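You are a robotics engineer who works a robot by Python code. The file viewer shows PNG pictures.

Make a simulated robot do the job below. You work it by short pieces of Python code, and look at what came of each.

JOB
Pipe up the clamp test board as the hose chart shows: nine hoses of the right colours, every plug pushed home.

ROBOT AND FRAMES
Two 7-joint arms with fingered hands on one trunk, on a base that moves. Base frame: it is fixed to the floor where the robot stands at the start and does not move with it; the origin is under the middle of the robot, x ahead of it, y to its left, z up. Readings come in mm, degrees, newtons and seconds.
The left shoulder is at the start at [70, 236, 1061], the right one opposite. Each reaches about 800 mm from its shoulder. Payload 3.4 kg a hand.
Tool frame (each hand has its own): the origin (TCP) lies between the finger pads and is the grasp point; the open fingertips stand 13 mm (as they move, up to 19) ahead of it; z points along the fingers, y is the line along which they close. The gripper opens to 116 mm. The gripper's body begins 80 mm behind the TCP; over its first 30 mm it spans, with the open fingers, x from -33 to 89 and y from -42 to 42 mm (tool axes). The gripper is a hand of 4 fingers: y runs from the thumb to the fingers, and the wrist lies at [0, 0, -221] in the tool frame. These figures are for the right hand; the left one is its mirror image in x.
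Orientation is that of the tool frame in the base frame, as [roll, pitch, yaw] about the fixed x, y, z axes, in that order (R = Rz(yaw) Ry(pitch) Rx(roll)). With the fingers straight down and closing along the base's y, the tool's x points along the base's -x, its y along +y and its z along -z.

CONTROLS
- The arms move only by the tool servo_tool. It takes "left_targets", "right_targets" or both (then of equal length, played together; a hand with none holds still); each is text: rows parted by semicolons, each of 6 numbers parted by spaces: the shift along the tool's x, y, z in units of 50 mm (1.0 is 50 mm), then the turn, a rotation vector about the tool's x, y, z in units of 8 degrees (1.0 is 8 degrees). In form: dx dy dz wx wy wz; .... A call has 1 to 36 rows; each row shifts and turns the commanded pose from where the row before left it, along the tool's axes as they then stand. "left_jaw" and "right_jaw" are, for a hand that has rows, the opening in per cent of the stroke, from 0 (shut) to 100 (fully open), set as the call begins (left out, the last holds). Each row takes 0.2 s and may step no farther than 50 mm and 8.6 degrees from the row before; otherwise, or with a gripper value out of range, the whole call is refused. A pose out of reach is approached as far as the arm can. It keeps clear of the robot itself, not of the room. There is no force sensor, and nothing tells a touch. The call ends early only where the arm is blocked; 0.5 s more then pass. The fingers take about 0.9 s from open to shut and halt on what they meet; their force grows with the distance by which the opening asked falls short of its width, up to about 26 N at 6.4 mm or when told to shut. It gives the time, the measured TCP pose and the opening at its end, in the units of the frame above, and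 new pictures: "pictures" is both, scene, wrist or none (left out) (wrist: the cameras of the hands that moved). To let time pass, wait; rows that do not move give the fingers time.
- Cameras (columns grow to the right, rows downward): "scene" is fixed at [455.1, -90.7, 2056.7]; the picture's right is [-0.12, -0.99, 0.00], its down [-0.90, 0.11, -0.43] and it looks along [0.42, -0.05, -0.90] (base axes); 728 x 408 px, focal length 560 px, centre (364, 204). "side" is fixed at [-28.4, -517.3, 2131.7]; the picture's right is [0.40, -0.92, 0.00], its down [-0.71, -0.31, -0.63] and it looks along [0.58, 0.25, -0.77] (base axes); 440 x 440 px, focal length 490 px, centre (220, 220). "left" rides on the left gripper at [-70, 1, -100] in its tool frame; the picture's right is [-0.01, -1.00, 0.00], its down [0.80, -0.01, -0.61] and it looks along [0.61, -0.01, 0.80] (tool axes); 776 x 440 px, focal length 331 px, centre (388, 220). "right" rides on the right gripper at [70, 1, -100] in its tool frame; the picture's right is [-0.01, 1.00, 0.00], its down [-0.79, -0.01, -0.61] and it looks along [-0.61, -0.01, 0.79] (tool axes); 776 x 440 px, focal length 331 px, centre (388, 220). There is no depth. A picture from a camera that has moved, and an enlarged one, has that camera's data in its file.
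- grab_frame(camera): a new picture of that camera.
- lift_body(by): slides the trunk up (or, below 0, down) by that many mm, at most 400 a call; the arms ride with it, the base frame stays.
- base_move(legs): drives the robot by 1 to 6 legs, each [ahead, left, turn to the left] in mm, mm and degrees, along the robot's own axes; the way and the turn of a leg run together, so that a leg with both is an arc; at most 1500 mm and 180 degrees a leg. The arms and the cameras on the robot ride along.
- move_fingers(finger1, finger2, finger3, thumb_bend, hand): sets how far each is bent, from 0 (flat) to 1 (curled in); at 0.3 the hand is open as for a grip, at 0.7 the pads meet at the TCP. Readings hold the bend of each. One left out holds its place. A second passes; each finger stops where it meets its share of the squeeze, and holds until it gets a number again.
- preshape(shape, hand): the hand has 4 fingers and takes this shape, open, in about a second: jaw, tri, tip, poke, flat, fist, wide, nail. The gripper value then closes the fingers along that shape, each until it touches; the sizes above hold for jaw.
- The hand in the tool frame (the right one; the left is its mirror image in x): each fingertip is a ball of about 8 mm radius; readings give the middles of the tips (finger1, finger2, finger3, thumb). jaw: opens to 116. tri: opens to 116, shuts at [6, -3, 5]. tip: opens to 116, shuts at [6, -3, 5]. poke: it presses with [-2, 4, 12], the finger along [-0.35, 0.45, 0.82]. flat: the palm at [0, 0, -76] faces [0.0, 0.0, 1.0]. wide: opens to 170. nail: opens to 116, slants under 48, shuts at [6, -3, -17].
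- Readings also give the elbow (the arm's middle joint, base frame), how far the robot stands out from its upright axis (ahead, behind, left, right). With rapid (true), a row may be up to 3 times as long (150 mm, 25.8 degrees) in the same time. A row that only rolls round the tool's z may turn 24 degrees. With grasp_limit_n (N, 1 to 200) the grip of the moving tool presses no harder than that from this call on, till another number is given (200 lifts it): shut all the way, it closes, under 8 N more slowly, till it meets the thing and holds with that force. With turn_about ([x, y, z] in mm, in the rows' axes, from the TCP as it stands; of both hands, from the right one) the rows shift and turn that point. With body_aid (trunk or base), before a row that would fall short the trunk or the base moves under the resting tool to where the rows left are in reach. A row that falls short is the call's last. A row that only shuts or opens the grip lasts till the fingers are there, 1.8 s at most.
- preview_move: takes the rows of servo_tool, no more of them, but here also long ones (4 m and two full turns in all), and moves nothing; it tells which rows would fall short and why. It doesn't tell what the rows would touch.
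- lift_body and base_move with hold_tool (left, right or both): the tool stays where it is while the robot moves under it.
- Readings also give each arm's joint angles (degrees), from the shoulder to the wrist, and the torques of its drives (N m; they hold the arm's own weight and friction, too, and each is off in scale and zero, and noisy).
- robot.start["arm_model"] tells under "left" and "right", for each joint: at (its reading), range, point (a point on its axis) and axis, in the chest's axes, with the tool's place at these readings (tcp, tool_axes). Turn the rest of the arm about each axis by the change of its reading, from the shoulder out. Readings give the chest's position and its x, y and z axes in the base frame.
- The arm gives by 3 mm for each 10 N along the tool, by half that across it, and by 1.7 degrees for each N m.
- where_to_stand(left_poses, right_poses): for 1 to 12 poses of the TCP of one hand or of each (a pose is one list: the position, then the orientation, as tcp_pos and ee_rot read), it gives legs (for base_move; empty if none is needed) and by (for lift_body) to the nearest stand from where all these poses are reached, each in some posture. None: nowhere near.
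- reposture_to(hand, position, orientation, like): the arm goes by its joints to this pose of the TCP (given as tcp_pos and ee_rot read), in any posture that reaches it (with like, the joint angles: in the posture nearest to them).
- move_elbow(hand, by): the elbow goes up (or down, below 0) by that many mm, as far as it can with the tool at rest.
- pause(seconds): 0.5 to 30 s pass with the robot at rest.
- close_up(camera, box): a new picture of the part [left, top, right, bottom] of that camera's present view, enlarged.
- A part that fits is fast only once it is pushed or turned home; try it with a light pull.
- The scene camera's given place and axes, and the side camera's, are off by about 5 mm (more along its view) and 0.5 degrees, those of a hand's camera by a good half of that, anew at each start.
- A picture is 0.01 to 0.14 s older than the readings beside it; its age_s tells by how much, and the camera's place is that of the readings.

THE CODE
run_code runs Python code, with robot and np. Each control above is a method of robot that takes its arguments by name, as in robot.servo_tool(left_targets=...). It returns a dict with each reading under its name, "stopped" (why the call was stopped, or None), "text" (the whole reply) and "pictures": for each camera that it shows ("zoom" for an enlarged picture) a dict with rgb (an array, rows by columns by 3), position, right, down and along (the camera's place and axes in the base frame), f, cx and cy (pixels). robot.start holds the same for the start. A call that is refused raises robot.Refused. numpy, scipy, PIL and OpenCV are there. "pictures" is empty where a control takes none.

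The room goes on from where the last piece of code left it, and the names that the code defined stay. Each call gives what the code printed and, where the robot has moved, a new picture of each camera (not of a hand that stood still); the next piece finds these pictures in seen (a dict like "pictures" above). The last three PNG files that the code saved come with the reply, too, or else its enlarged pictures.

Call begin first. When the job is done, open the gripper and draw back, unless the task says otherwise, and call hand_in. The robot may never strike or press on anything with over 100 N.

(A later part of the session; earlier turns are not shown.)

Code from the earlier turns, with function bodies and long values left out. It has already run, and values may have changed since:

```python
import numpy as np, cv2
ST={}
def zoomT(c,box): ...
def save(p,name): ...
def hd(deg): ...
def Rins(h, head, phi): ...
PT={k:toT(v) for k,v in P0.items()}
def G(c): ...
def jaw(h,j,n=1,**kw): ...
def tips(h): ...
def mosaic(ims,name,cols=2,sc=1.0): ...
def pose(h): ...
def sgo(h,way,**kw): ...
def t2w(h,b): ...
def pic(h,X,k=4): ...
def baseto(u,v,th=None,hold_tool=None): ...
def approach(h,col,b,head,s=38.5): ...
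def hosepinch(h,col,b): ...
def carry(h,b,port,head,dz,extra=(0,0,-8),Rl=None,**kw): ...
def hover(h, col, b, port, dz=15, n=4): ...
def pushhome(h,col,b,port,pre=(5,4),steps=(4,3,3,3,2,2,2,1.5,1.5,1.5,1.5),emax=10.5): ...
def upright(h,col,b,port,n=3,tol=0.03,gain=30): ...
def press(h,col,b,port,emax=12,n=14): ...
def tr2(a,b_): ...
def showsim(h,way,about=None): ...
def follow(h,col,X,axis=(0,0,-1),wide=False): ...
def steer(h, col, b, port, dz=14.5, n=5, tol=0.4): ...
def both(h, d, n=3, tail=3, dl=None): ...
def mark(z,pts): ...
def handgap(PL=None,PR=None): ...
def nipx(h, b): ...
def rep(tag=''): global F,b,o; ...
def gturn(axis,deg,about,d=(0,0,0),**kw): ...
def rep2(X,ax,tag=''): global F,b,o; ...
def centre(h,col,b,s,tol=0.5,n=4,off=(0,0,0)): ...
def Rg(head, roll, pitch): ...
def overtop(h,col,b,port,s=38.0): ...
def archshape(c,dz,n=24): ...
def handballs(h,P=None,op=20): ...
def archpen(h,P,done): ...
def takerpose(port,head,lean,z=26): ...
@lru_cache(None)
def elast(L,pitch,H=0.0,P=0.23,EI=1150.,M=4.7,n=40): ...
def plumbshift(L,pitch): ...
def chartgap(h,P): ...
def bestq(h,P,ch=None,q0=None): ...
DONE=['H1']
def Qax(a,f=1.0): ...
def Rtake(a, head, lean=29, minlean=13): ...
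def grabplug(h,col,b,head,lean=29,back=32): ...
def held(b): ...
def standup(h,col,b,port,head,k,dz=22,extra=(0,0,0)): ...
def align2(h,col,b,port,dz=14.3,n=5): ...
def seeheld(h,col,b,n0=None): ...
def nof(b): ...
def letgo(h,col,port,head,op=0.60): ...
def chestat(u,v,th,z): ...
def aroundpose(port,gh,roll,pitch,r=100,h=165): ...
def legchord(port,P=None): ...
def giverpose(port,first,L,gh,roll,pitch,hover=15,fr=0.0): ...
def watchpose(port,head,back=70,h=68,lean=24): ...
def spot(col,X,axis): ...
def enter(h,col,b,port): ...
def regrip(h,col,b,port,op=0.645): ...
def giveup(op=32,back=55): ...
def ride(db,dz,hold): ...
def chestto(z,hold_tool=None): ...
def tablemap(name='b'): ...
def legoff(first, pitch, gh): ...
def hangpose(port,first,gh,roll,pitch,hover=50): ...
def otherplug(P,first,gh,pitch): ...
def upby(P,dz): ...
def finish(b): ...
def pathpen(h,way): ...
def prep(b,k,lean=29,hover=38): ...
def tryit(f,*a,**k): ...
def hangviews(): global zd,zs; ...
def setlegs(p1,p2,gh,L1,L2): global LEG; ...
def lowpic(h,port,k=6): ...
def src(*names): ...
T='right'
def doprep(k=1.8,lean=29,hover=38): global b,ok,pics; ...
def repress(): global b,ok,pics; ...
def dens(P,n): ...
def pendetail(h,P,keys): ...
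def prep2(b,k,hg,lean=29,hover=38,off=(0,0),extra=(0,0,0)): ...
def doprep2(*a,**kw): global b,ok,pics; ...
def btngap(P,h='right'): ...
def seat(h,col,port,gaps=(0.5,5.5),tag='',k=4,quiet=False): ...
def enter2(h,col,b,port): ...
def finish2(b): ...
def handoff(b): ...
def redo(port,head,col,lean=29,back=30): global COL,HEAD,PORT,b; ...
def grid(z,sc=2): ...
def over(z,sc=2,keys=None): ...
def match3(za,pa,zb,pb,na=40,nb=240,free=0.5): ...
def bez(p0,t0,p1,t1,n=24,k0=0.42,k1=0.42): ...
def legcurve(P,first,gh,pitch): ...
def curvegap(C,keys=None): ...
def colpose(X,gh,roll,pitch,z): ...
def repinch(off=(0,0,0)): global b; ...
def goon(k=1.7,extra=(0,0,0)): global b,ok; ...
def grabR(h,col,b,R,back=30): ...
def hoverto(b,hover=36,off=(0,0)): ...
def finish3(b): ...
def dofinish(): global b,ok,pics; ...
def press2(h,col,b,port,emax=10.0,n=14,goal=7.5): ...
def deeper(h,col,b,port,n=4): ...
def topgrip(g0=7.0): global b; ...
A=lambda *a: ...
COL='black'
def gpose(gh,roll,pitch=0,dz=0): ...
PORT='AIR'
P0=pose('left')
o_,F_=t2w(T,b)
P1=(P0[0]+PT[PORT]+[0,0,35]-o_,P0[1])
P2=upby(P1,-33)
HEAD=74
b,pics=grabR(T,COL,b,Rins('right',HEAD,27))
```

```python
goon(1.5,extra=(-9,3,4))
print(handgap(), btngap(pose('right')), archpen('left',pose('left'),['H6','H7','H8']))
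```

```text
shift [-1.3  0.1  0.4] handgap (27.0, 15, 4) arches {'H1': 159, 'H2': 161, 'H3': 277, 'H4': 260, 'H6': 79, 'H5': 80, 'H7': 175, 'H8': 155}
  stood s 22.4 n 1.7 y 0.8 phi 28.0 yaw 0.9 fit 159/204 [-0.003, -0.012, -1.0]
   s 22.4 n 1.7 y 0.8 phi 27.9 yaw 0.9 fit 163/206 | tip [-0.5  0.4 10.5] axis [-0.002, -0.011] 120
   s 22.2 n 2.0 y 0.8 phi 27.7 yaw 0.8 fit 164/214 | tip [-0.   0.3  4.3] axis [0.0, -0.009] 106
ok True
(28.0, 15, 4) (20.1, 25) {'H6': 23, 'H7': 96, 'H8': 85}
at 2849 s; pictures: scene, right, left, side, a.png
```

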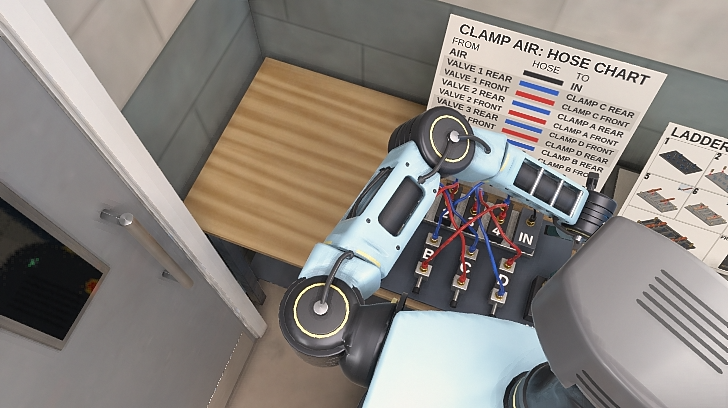

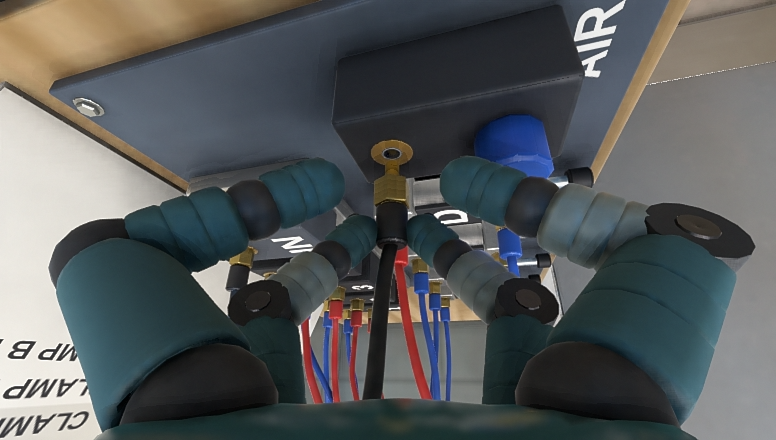

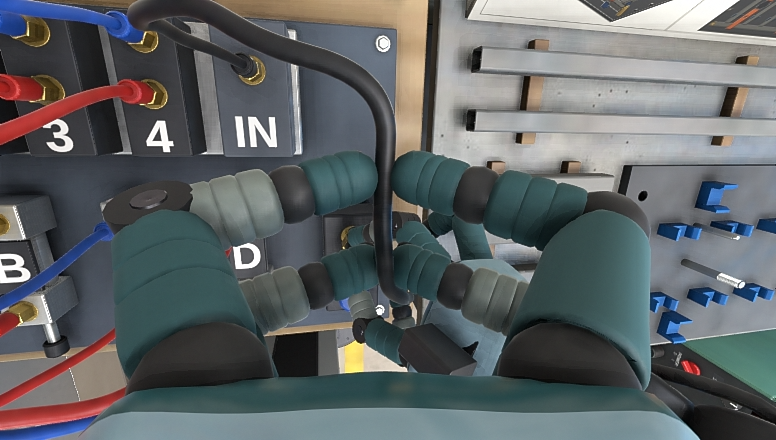

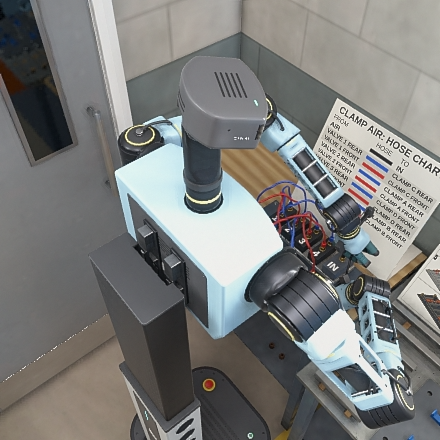

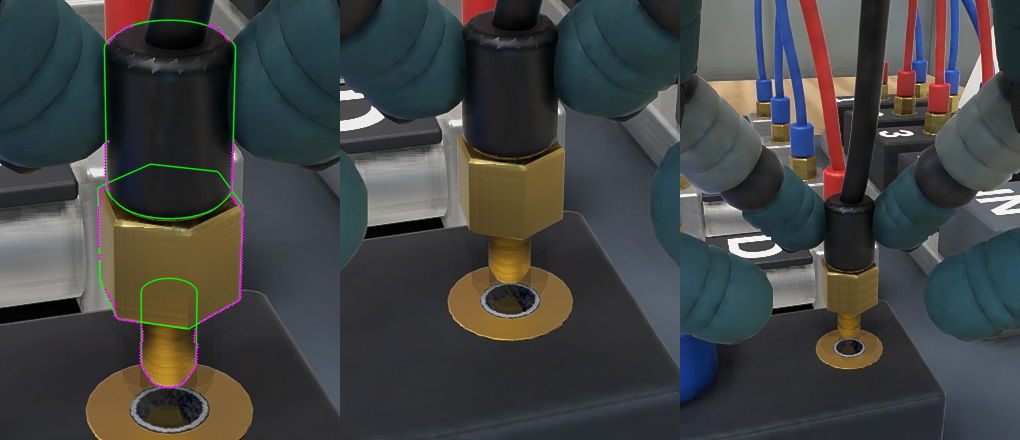

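```python
PR=pose('right')
g_=[btngap(upby(PR,-d))[0] for d in (10,15,18,22)]; print(g_)
if g_[2]>4:
    dofinish()
print(handgap(), btngap(pose('right')))
```

```text
[14.0, 11.4, 8.4, 4.5]
 in s 20.7 n 1.2 y 2.0 fit 164/220 gap 10.5 lat 0.6 [0.016, -0.071] 106 e [ 0.3  0.8 -2. ] [[14.5, 4.6], [-14.4, 5.1]]
 in s 19.1 n 3.6 y 1.9 fit 151/217 gap 10.9 lat 0.3 [0.036, 0.037] 106 e [ 1.7  1.5 -0.7] [[13.0, 4.9], [-12.5, 4.7]]
 tight s 20.3 n -0.2 y 1.6 fit 156/210 gap 9.6 lat 0.1 [-0.019, -0.094] 106 e [ 1.7  1.5 -0.7] [[10.7, 5.6], [-11.0, 4.6]]
 in s 20.5 n -0.8 y 1.6 fit 167/218 gap 8.6 lat 0.5 [-0.021, -0.054] 102 e [ 1.6 -0.3  0.7] [[10.7, 5.6], [-11.1, 6.0]]
 in s 18.6 n 0.7 y 1.3 fit 150/208 gap 7.3 lat 1.2 [0.013, -0.021] 94 e [0.1 0.6 0.7] [[10.7, 5.6], [-11.3, 5.9]]
 in s 17.2 n 0.5 y 2.6 fit 162/192 gap 7.1 lat 0.4 [0.05, -0.018] 94 e [1.  0.7 0.8] [[11.8, 4.6], [-9.5, 4.9]]
 in s 13.9 n 1.7 y 0.2 fit 161/202 gap 6.0 lat 1.0 [-0.034, 0.025] 91 e [ 0.2  1.3 -1.2] [[9.8, 5.1], [-13.0, 4.9]]
 over s 35.4 n 2.1 y 0.2 fit 224/278 gap 5.9 lat 1.5 [0.01, -0.019] 87 e [0.5 0.1 0.1] [[8.3, 4.6], [-10.9, 5.4]]
-3.0 s 34.3 n 2.7 y 2.9 fit 222/274 gap 5.7 lat 2.3 [0.059, -0.048] 86 e [1.2 0.1 2.4] [[9.9, 5.3], [-8.7, 6.4]]
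-3.0 s 35.8 n 0.5 y 1.3 fit 215/265 gap 4.5 lat 1.0 [0.021, -0.066] 84 e [-0.7  1.3  4.6] [[8.3, 5.9], [-8.7, 7.0]]
-2.0 s 35.4 n 0.7 y 1.5 fit 220/271 gap 3.9 lat 1.5 [0.004, -0.061] 83 e [1.3 1.4 6.9] [[8.3, 5.9], [-9.2, 5.3]]
-2.0 s 35.0 n 2.0 y 1.5 fit 218/272 gap 0.6 lat 2.1 [0.014, -0.02] 81 e [1.3 0.2 4.6] [[8.3, 5.9], [-9.2, 5.3]]
-2.0 s 34.7 n 2.4 y 1.3 fit 219/269 gap -0.1 lat 1.6 [0.002, -0.014] 81 e [2.4 1.4 5.4] [[8.3, 5.9], [-9.2, 5.3]]
-2.0 s 33.6 n 2.8 y 0.5 fit 228/270 gap -0.2 lat 1.4 [-0.004, -0.009] 81 e [0.6 1.7 5.1] [[8.3, 4.6], [-10.8, 5.3]]
-2.0 s 34.1 n 2.0 y 1.6 fit 222/271 gap -0.2 lat 1.4 [-0.005, -0.021] 81 e [1.4 1.9 8.9] [[9.0, 5.9], [-7.9, 4.5]]
ok True
(29.0, 15, 4) (11.8, 25)
at 2873 s; pictures: scene, right, left, side, a.png
```

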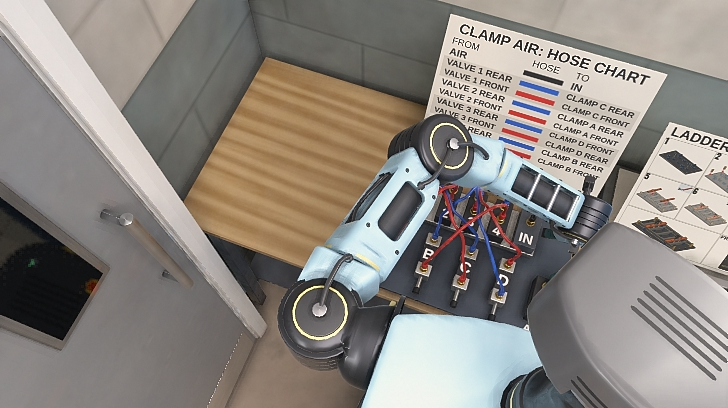

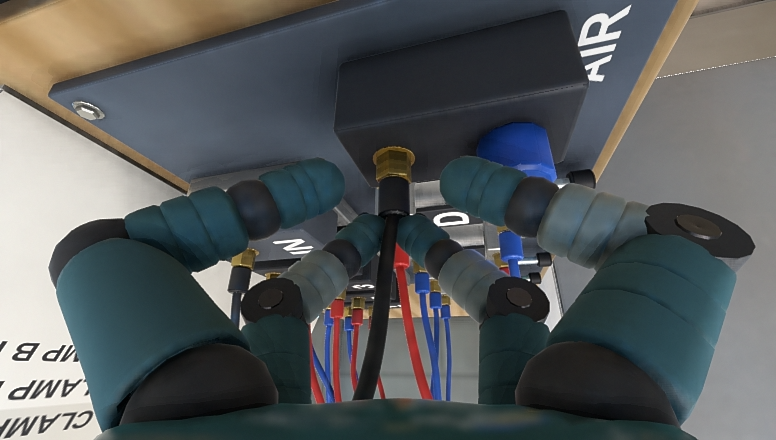

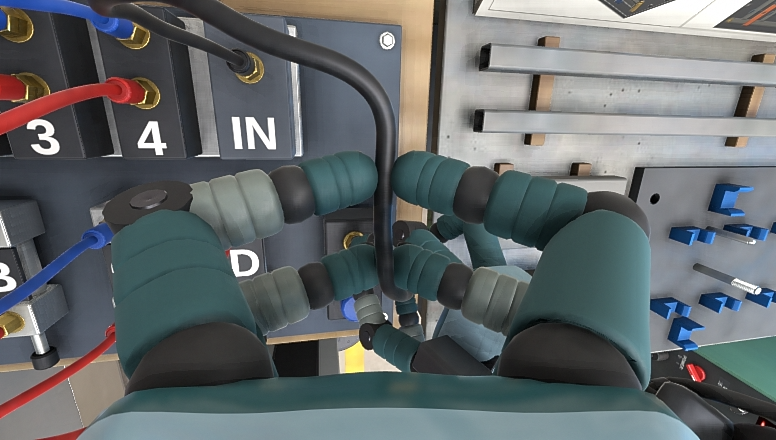

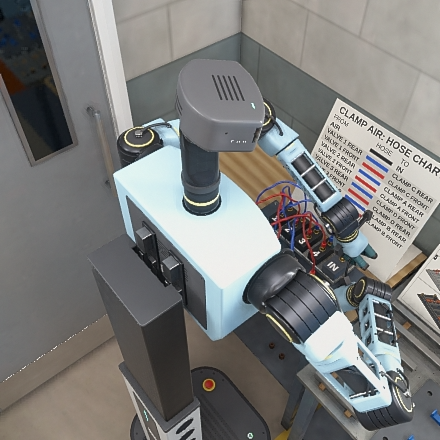

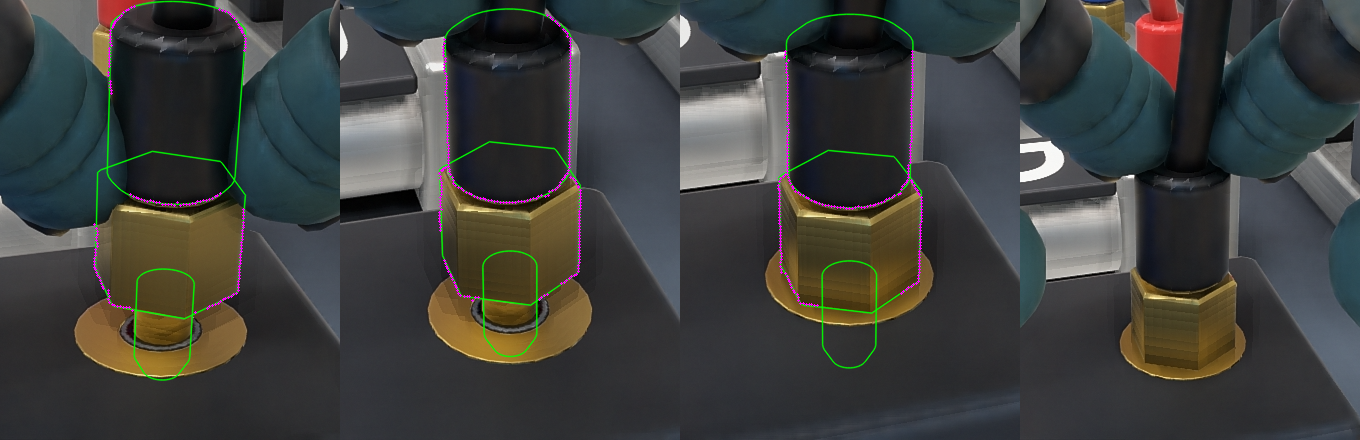

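```python
b=letgo(T,COL,PORT,HEAD)
W=watchpose('AIR',HEAD,60,56,29)
print(handgap(PR=W),btngap(W))
sgo('right',[W])
lowpic('right','AIR')
print(pose('left'), legchord('IN'))
```

```text
free s 36.2 n 1.4 y 0.6 fit 238/291 gap -0.2 lat 1.3 [0.0, -0.002] 80 e [1.1 1.9 0.3] [[22.9, 4.5], [-23.3, 5.3]]
(50.0, 15, 9) (48.0, 25)
AIR elev 30.1 px/mm 9.3
(array([ 985.4, -115.4, 1043. ]), array([[-0.9, -0. ,  0.4],
       [-0.1,  1. , -0.2],
       [-0.3, -0.2, -0.9]])) 144.13780847203776
at 2879 s; pictures: scene, right, side, 6240_zoom.png, 6249_zoom.png
```

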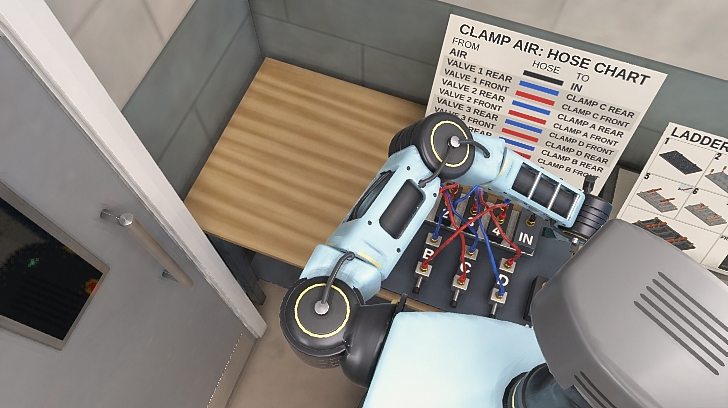

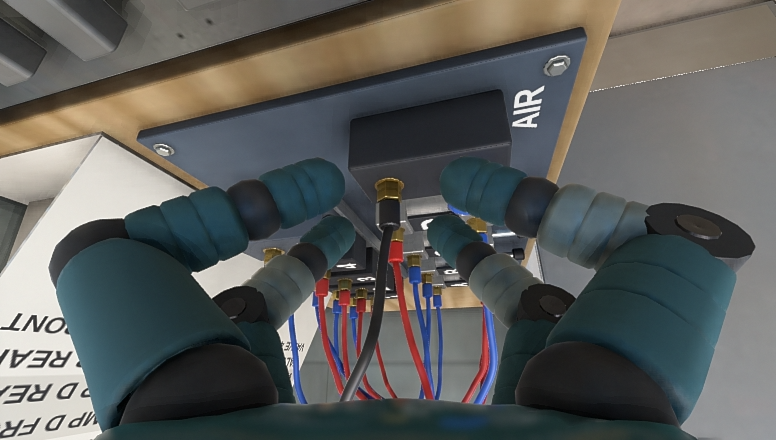

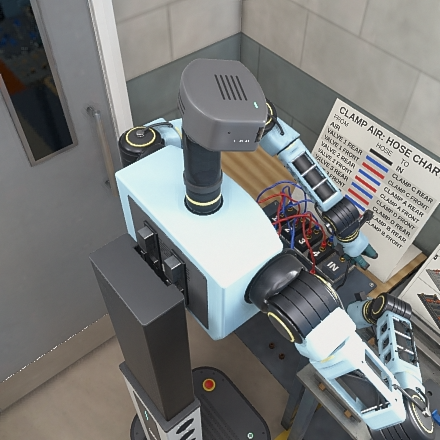

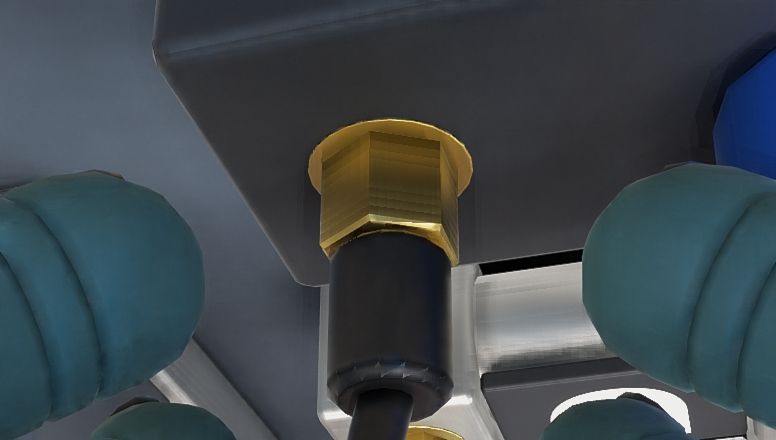

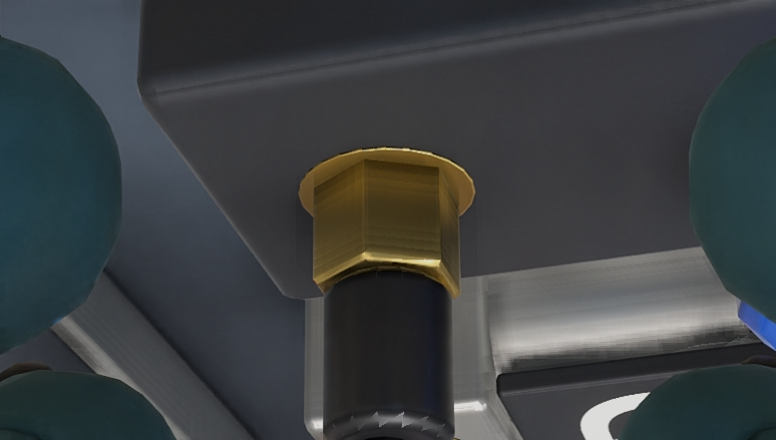

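```python
sgo('right',[(A(880,-245,1010),Rins('right',74,26))],step=15)
P=(A(968,-102,1055),Rg(14,12,26))
print(np.linalg.norm(P[0]+P[1]@A(19,0,-14)-PT['AIR']-[0,0,29.4]), legchord('IN',P), archpen('left',P,['H5','H6']), handgap(PL=P), bestq('left',P))
P0=pose('left'); print(np.linalg.norm(P0[0]+P0[1]@A(19,0,-14)-PT['AIR']-[0,0,29.4]))
```

```text
133.12526361485794 156.6900407310271 {'H5': 60, 'H6': 19} (85.0, 15, 15) (24, [80, 1, -111, 88, -130, 66, 24], [839.0, 202.0, 1362.0])
129.24007120010862
at 2881 s; pictures: scene, right, side
```

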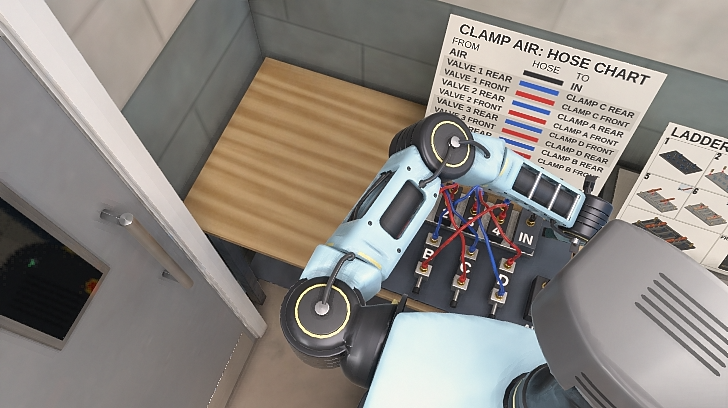

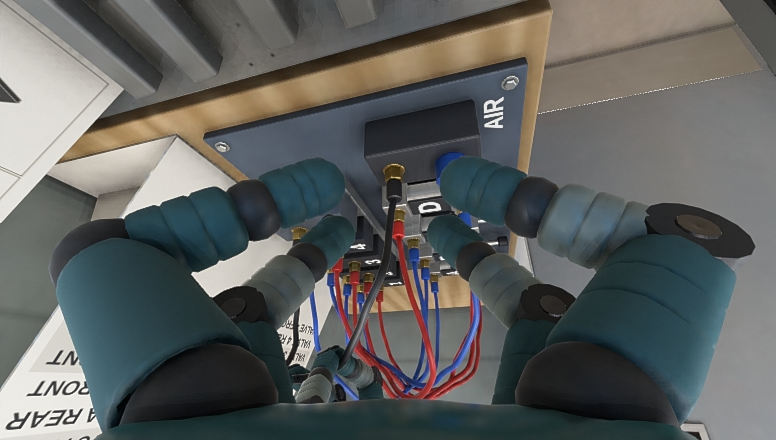

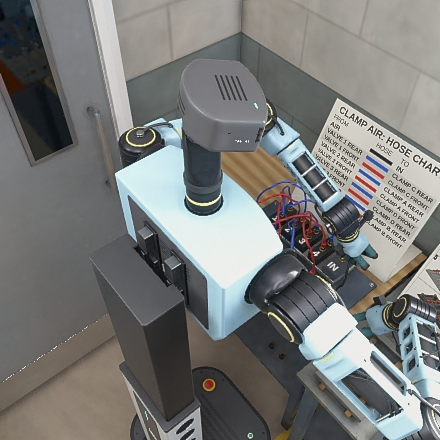

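```python
P=(A(968,-105,1050),Rg(12,10,24))
print(np.linalg.norm(P[0]+P[1]@A(19,0,-14)-PT['AIR']-[0,0,29.4]))
sgo('left',[P],step=6,astep=2)
jaw('left',14); jaw('left',28)
robot.pause(seconds=1.5)
tips('left')
```

```text
129.00196322784518
bend [0.62, 0.62, 0.63, 0.48] tips [[-18.8, 24.2, -17.2], [19.1, 24.1, -16.5], [18.8, -24.4, -16.8], [-18.8, -24.5, -16.7]]
at 2886 s; pictures: scene, left, side
```

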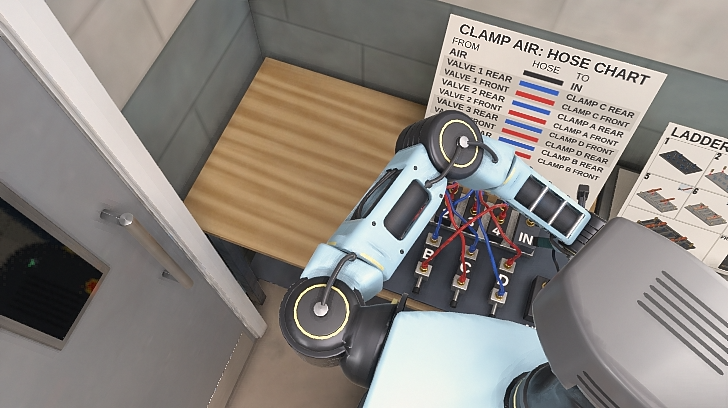

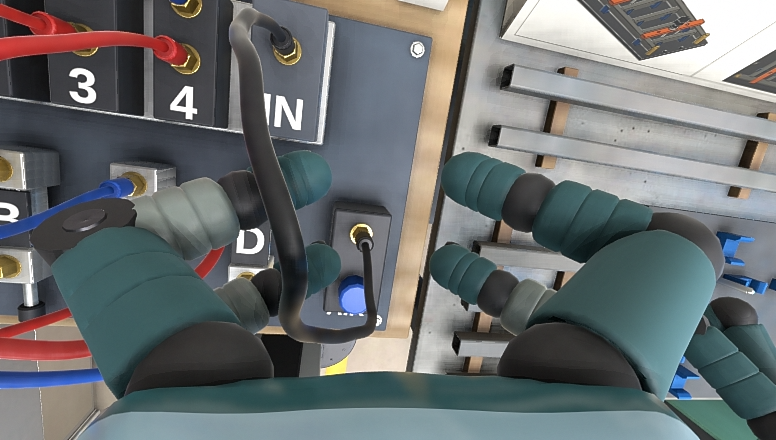

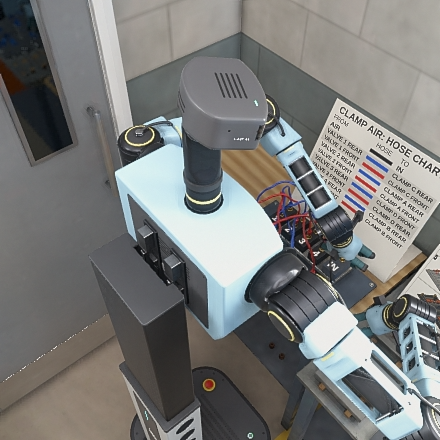

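```python
P0=pose('left')
for dy in (0,10,20):
    print(dy, archpen('left',(P0[0]+P0[1]@A(0,dy,-5),P0[1]),['H5','H6','H7','H8']))
jaw('left',44)
sgo('left',[(P0[0]+P0[1]@A(0,10,-3),P0[1])],step=5)
robot.pause(seconds=1)
tips('left')
```

```text
0 {'H5': 62, 'H6': 21, 'H7': 101, 'H8': 83}
10 {'H5': 53, 'H6': 12, 'H7': 94, 'H8': 74}
20 {'H5': 43, 'H6': 4, 'H7': 87, 'H8': 65}
bend [0.56, 0.56, 0.56, 0.48] tips [[-19.2, 31.3, -12.0], [19.2, 31.3, -10.8], [18.9, -31.0, -10.5], [-18.6, -30.5, -11.3]]
at 2888 s; pictures: scene, left, side
```

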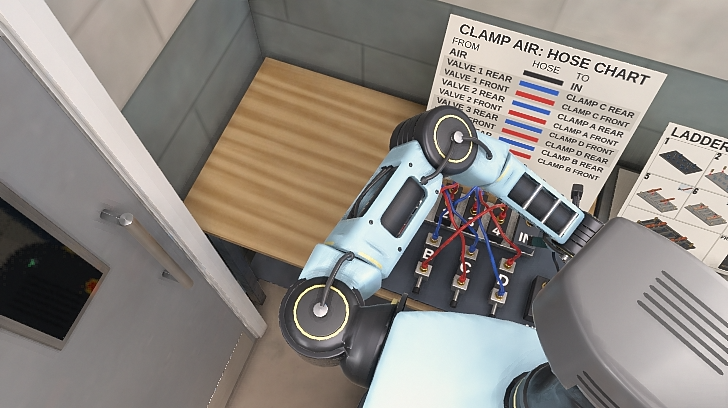

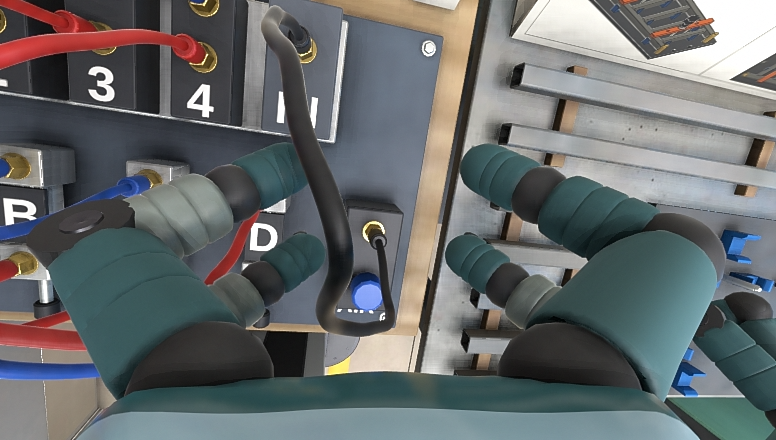

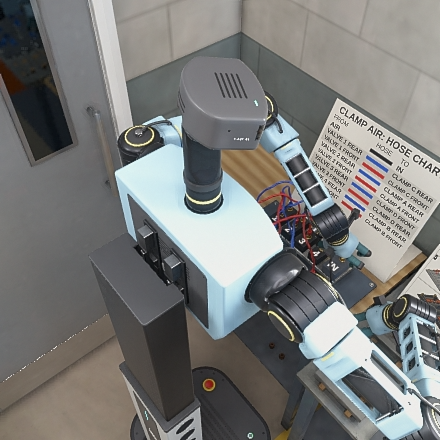

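```python
P0=pose('left')
sgo('left',[(P0[0]+P0[1]@A(0,4,-12),P0[1]),(P0[0]+P0[1]@A(0,4,-48),P0[1])],step=5)
tips('left')
```

```text
bend [0.56, 0.56, 0.56, 0.48] tips [[-19.2, 31.3, -12.0], [19.2, 31.3, -10.8], [18.9, -31.0, -10.5], [-18.6, -30.5, -11.3]]
at 2891 s; pictures: scene, left, side
```

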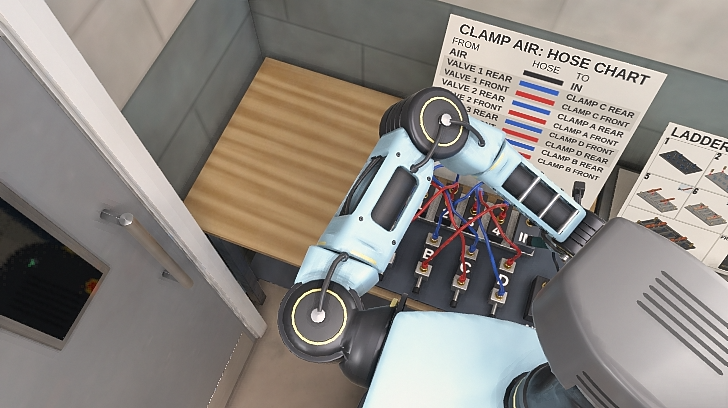

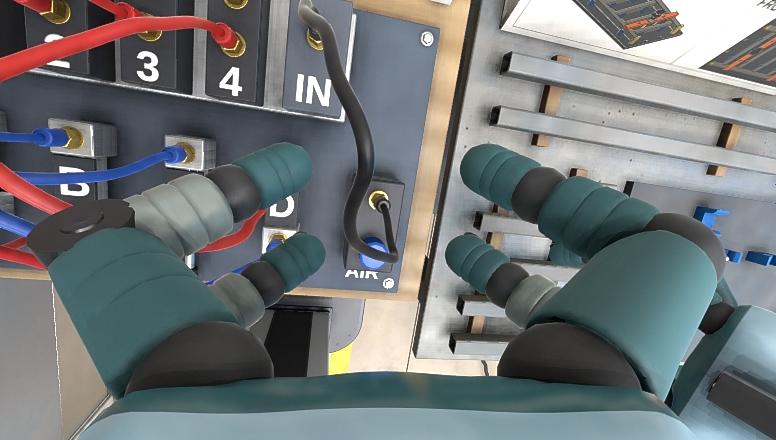

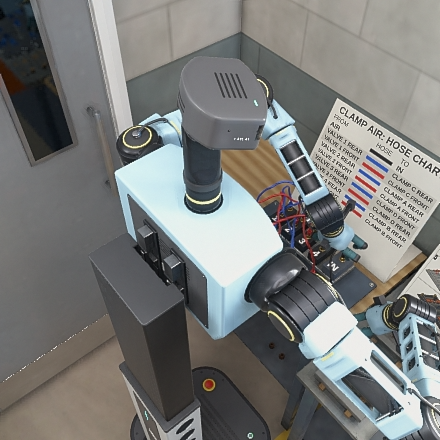

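```python
DONE.append('H9')
P0=pose('left'); print(P0[0])
way=[(P0[0]+A(-8,0,70),Rg(10,14,20)),(A(945,-40,1225),Rg(0,20,15)),(A(960,150,1235),Rg(-10,18,10)),(A(990,350,1200),Rg(-10,10,6))]
print(pathpen('left',way)); showsim('left',way)
sgo('left',way,step=18)
z1=zoomT('scene',[360,140,600,330]); save(z1,'a')
z2=zoomT('side',[235,170,375,310]); save(z2,'b')
```

```text
[ 944.5  -85.9 1093.5]
[17, 82, 131, 137]
left q [109, 71, -114, 94, -76, 76, -81] margin 25 err 0 elb [ 682.  474. 1448.] wr [ 974.  392. 1417.] | every row is in reach
at 2899 s; pictures: scene, left, side, a.png, b.png
```

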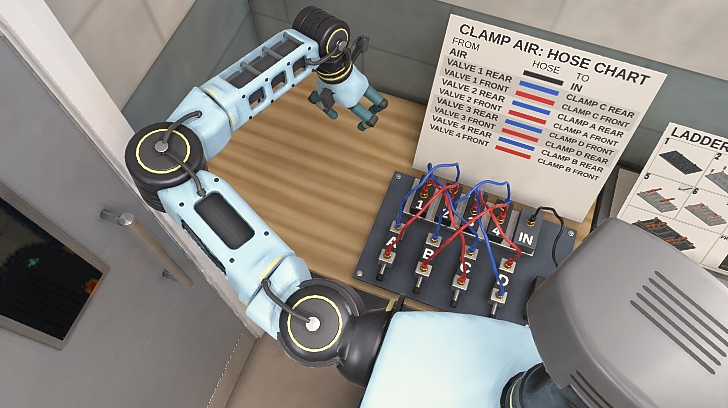

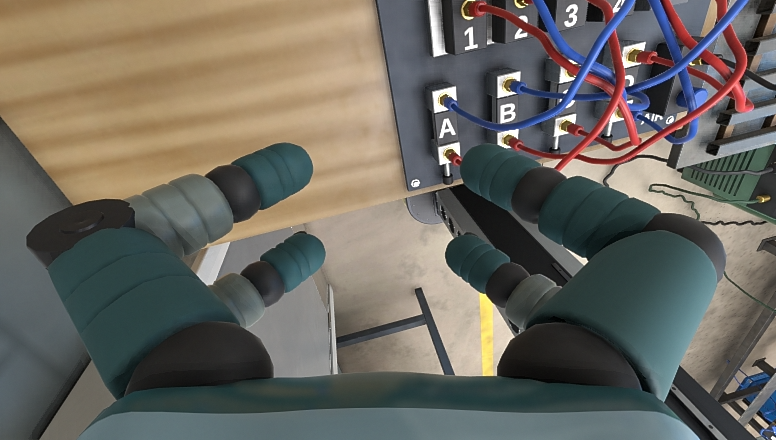

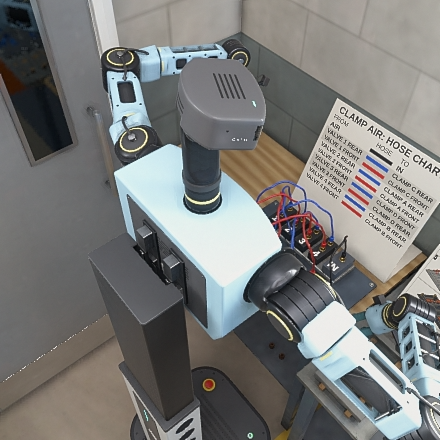

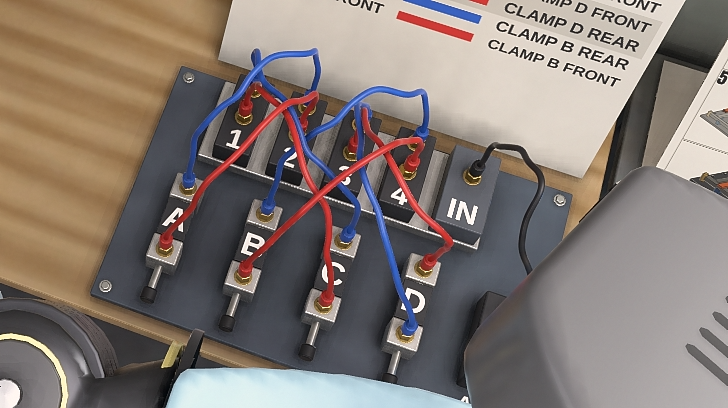

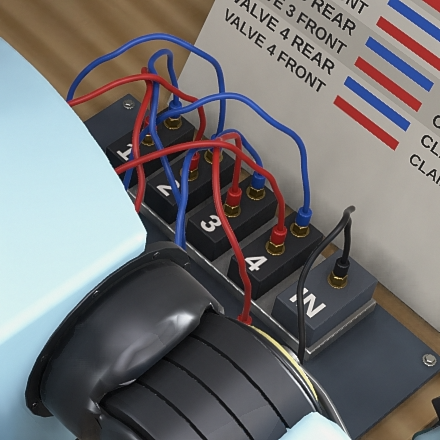

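```python
zc=zoomT('scene',[410,5,680,200]); save(zc,'c')
import cv2
def insp(h,ports,name,k=6):
    ims=[]
    for p_ in ports:
        try:
            im=np.ascontiguousarray(pic(h,PT[p_]+A(0,0,10),k)[90:370,50:290]).copy()
            c_=G(h)['position']; d_=c_-PT[p_]
            cv2.putText(im,'%s e%d'%(p_,np.degrees(np.arcsin(d_[2]/np.linalg.norm(d_)))),(4,20),0,0.65,(255,255,0),2)
            ims.append(cv2.resize(im,None,fx=1.4,fy=1.4,interpolation=cv2.INTER_CUBIC))
        except Exception as e: print(p_,'ERR',str(e)[:80])
    mosaic(ims,name,4)
W=watchpose('IN',82,115,66,30)
wayR=[(A(1000,-240,1005),Rins('right',80,28)),W]
print(W[0],pathpen('right',wayR),chartgap('right',W)); showsim('right',wayR)
sgo('right',wayR,step=15)
insp('right',['IN','4R','4F','3R','3F','2R','AIR','DR'],'a')
```

```text
[1024.4 -178.3  971.7] [93, 68] 62
right q [36, 33, -48, 68, 77, -66, -159] margin 13 err 0 elb [ 727. -378. 1238.] wr [1009. -288. 1163.] | every row is in reach
at 2903 s; pictures: scene, right, side, c.png, a.png
```

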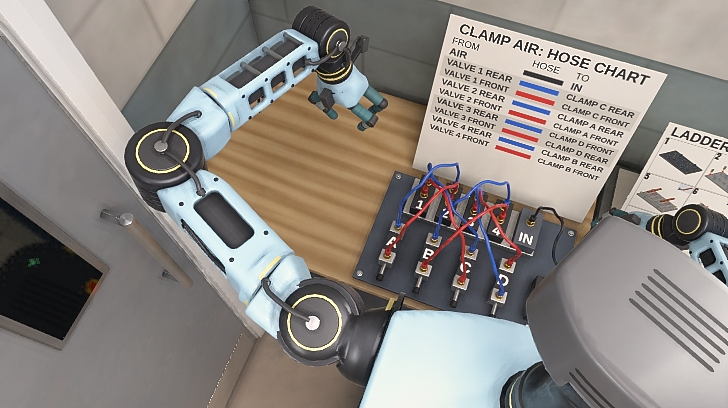

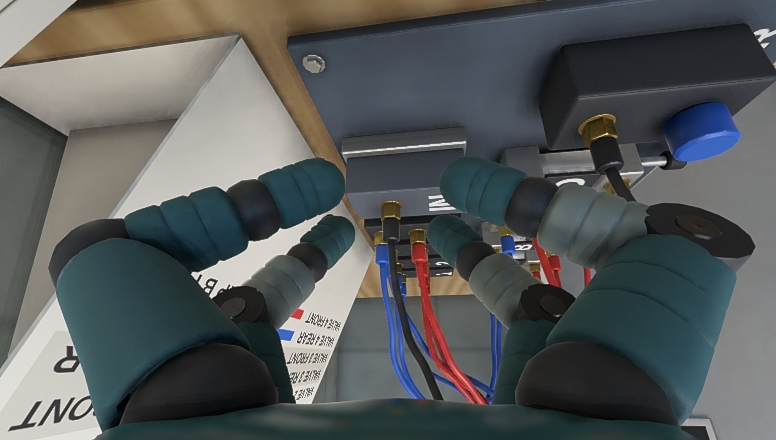

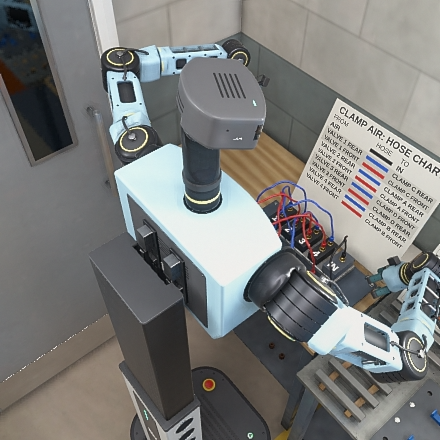

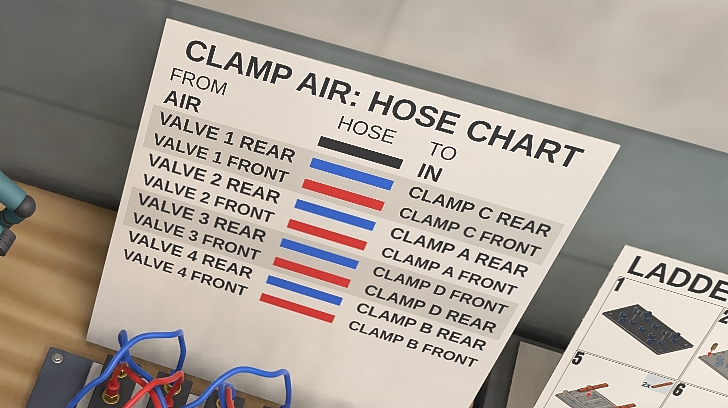

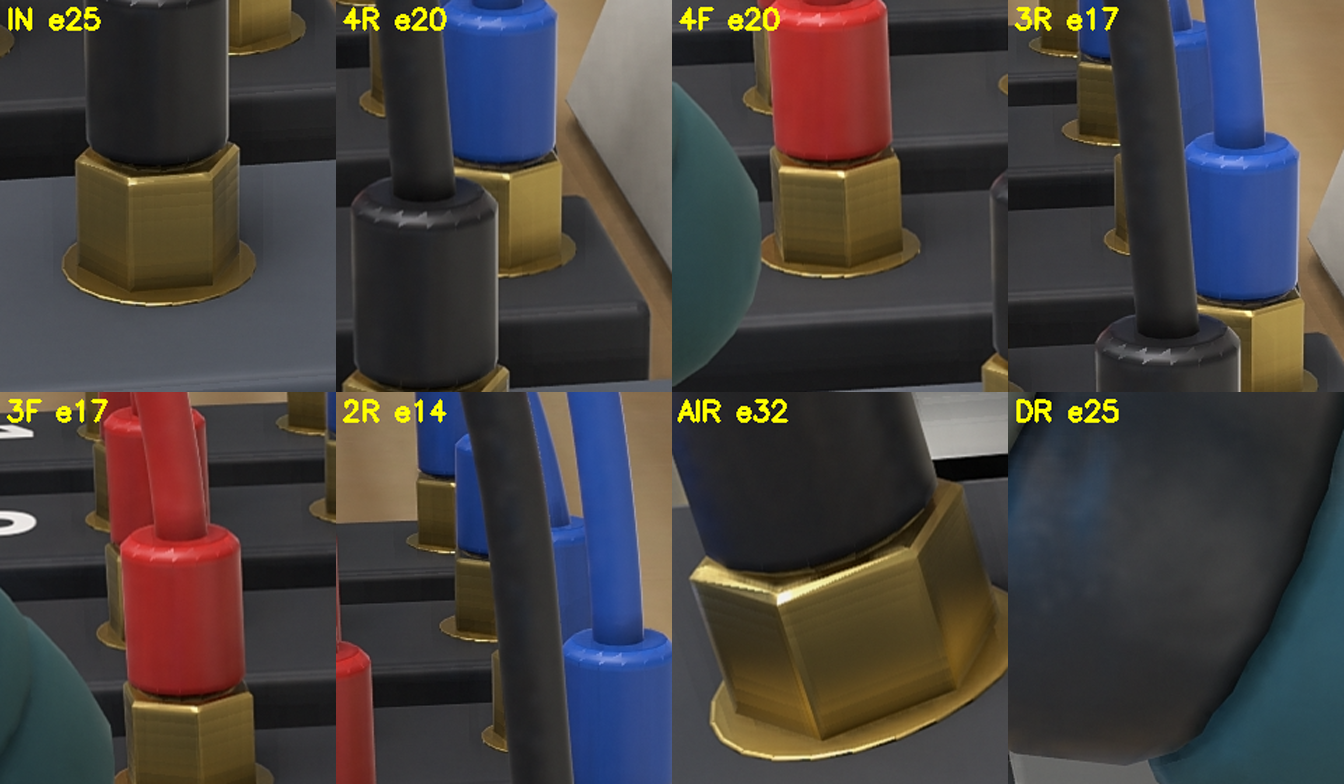

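```python
wayR=[(A(960,-240,1010),Rins('right',70,26)),(A(850,-215,1010),Rins('right',45,22)),(A(775,-120,990),Rins('right',25,18)),(A(765,-25,968),Rins('right',20,20))]
print(pathpen('right',wayR),[btngap(w) for w in wayR]); showsim('right',wayR)
```

```text
[67, 73, 78, 67] [(144.1, 25), (102.8, 25), (78.1, 17), (94.1, 16)]
right q [-3, 23, -63, 121, -7, -85, -44] margin 9 err 0 elb [ 569. -329. 1158.] wr [ 694.  -51. 1176.] | every row is in reach
at 2903 s; pictures: scene, side
```

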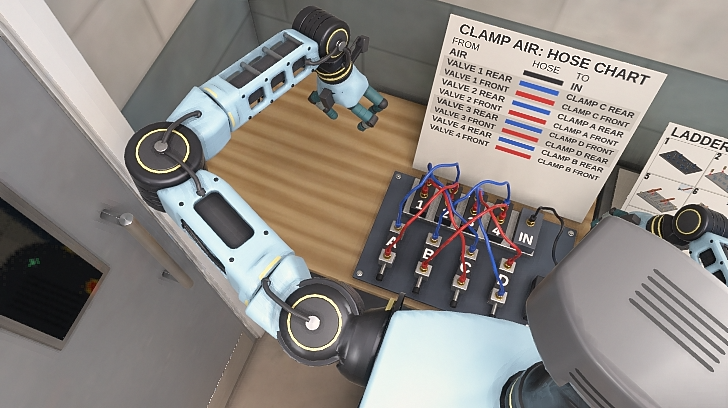

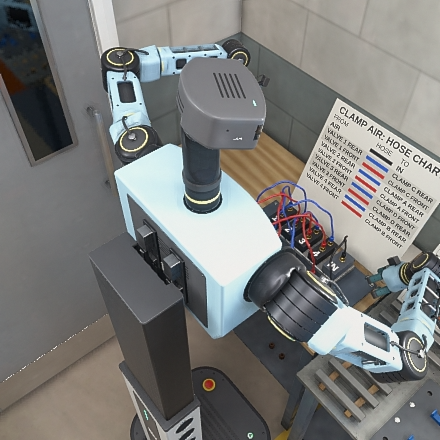

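```python
sgo('right',[(A(960,-235,1020),Rins('right',70,26)),(A(870,-190,1020),Rins('right',45,22))],step=18)
baseto(461,50,6,hold_tool='both')
wayR=[(A(775,-110,990),Rins('right',22,18)),(A(765,-50,968),Rins('right',15,24))]
print(pathpen('right',wayR),[btngap(w) for w in wayR]); showsim('right',wayR)
sgo('right',wayR,step=18)
insp('right',['DF','DR','4F','4R','3F','3R','CR','CF'],'a')
```

```text
base [461.5  49.1] 5.5 chest z 1419.7
[53, 76] [(77.5, 17), (81.4, 17)]
right q [-9, 43, -53, 130, -3, -75, -34] margin 8 err 0 elb [ 557. -351. 1205.] wr [ 678.  -73. 1170.] | every row is in reach
at 2912 s; pictures: scene, right, side, a.png
```

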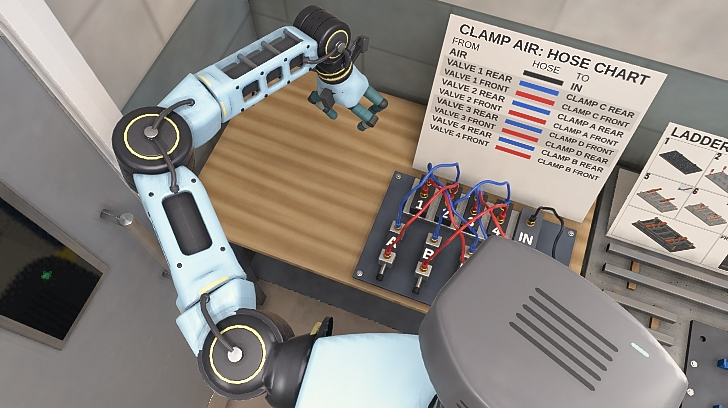

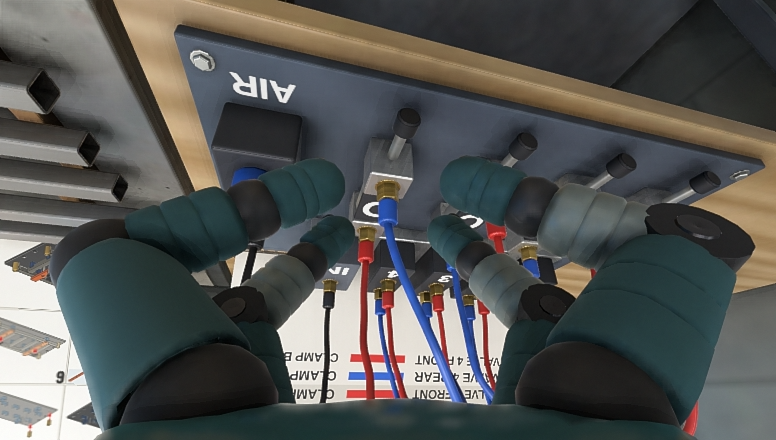

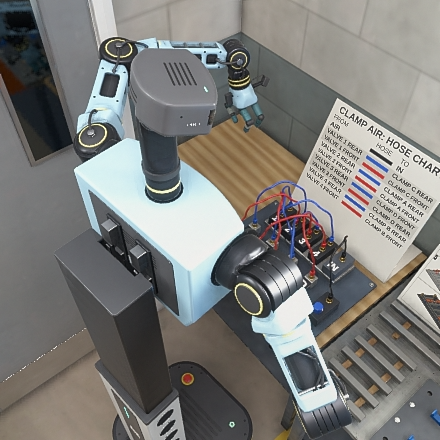

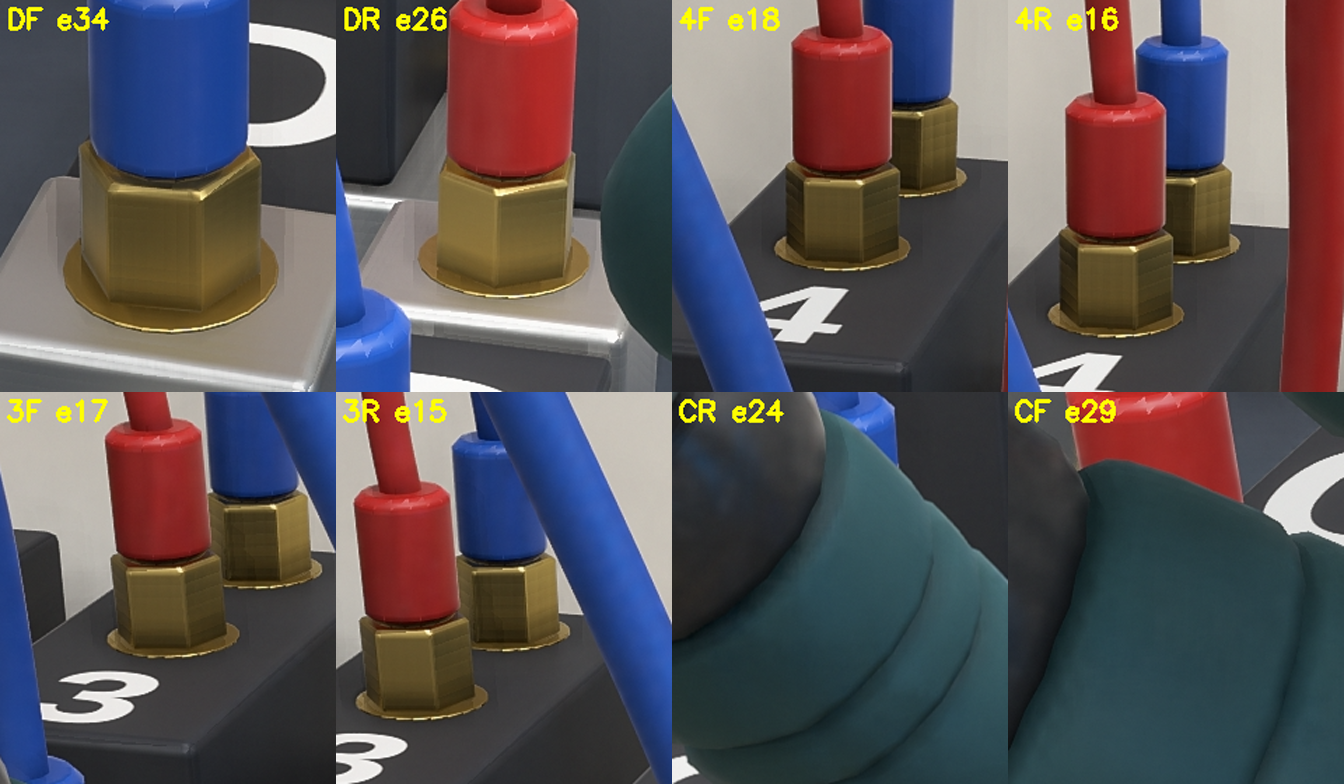

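```python
def lowpose(port,head=0,back=125,zz=888,lean=24):
    return (A(*(PT[port][:2]-back*hd(head)[:2]),zz),Rins('right',head,lean))
W=lowpose('DF',10)
c_,r_=handballs('right',W); print(W[0],(c_[:,0]+r_).max(),(c_[:,2]-r_).min())
wayR=[(A(738,-47,960),W[1]),W]
showsim('right',wayR)
print(ST.get('right_stands_out'), [k for k in ST.keys()])
```

```text
[736.9 -46.5 888. ] 767.9899981362233 882.6602689302272
right q [-13, 37, -57, 114, -14, -65, -25] margin 14 err 0 elb [ 535. -327. 1189.] wr [ 648.  -62. 1090.] | every row is in reach
None ['stopped', 'clock', 'left_tcp_pos', 'left_ee_rot', 'left_width', 'left_shape', 'left_bend', 'left_fingertips', 'left_joint angles', 'left_joint torques', 'left_elbow', 'right_tcp_pos', 'right_ee_rot', 'right_width', 'right_shape', 'right_bend', 'right_fingertips', 'right_joint angles', 'right_joint torques', 'right_elbow', 'trunk travel left (down, up)', 'robot x, y, heading', 'stands out', 'chest position', 'chest axes', "left joints allow a turn about the tool's z of", 'e', 'right hand out of reach, approached as far as the arm can', "right joints allow a turn about the tool's z of", 'pred', 'nonip', 'e0', 'n0', 'left hand out of reach, approached as far as the arm can', 'cut short']
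at 2912 s; pictures: scene, side
```

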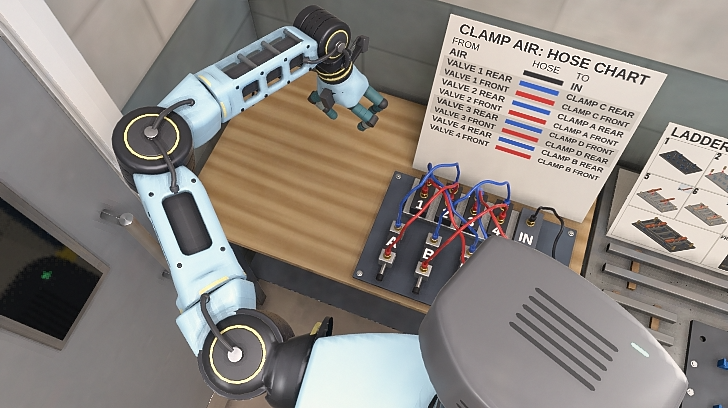

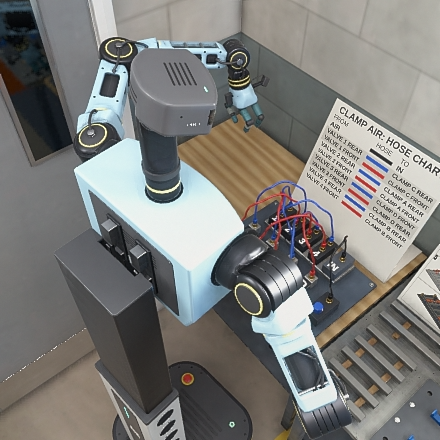

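```python
sgo('right',wayR,step=15)
SH={}
def shot(h,p_,k=6):
    im=np.ascontiguousarray(pic(h,PT[p_]+A(0,0,6),k)[130:310,80:260]).copy()
    c_=G(h)['position']; d_=c_-PT[p_]
    im=cv2.resize(im,None,fx=2,fy=2,interpolation=cv2.INTER_CUBIC)
    cv2.putText(im,'%s e%d'%(p_,np.degrees(np.arcsin(d_[2]/np.linalg.norm(d_)))),(4,22),0,0.75,(255,255,0),2)
    SH[p_]=im; return im
shot('right','DF'); shot('right','DR')
W=lowpose('CF',10); showsim('right',[W]); sgo('right',[W],step=18)
shot('right','CF'); shot('right','CR')
mosaic([SH[k] for k in ['DF','CF','DR','CR']],'a',4)
```

```text
right q [-8, 20, -61, 105, -19, -71, -26] margin 32 err 0 elb [ 540. -254. 1157.] wr [ 649.   23. 1090.] | every row is in reach
at 2915 s; pictures: scene, right, side, a.png
```

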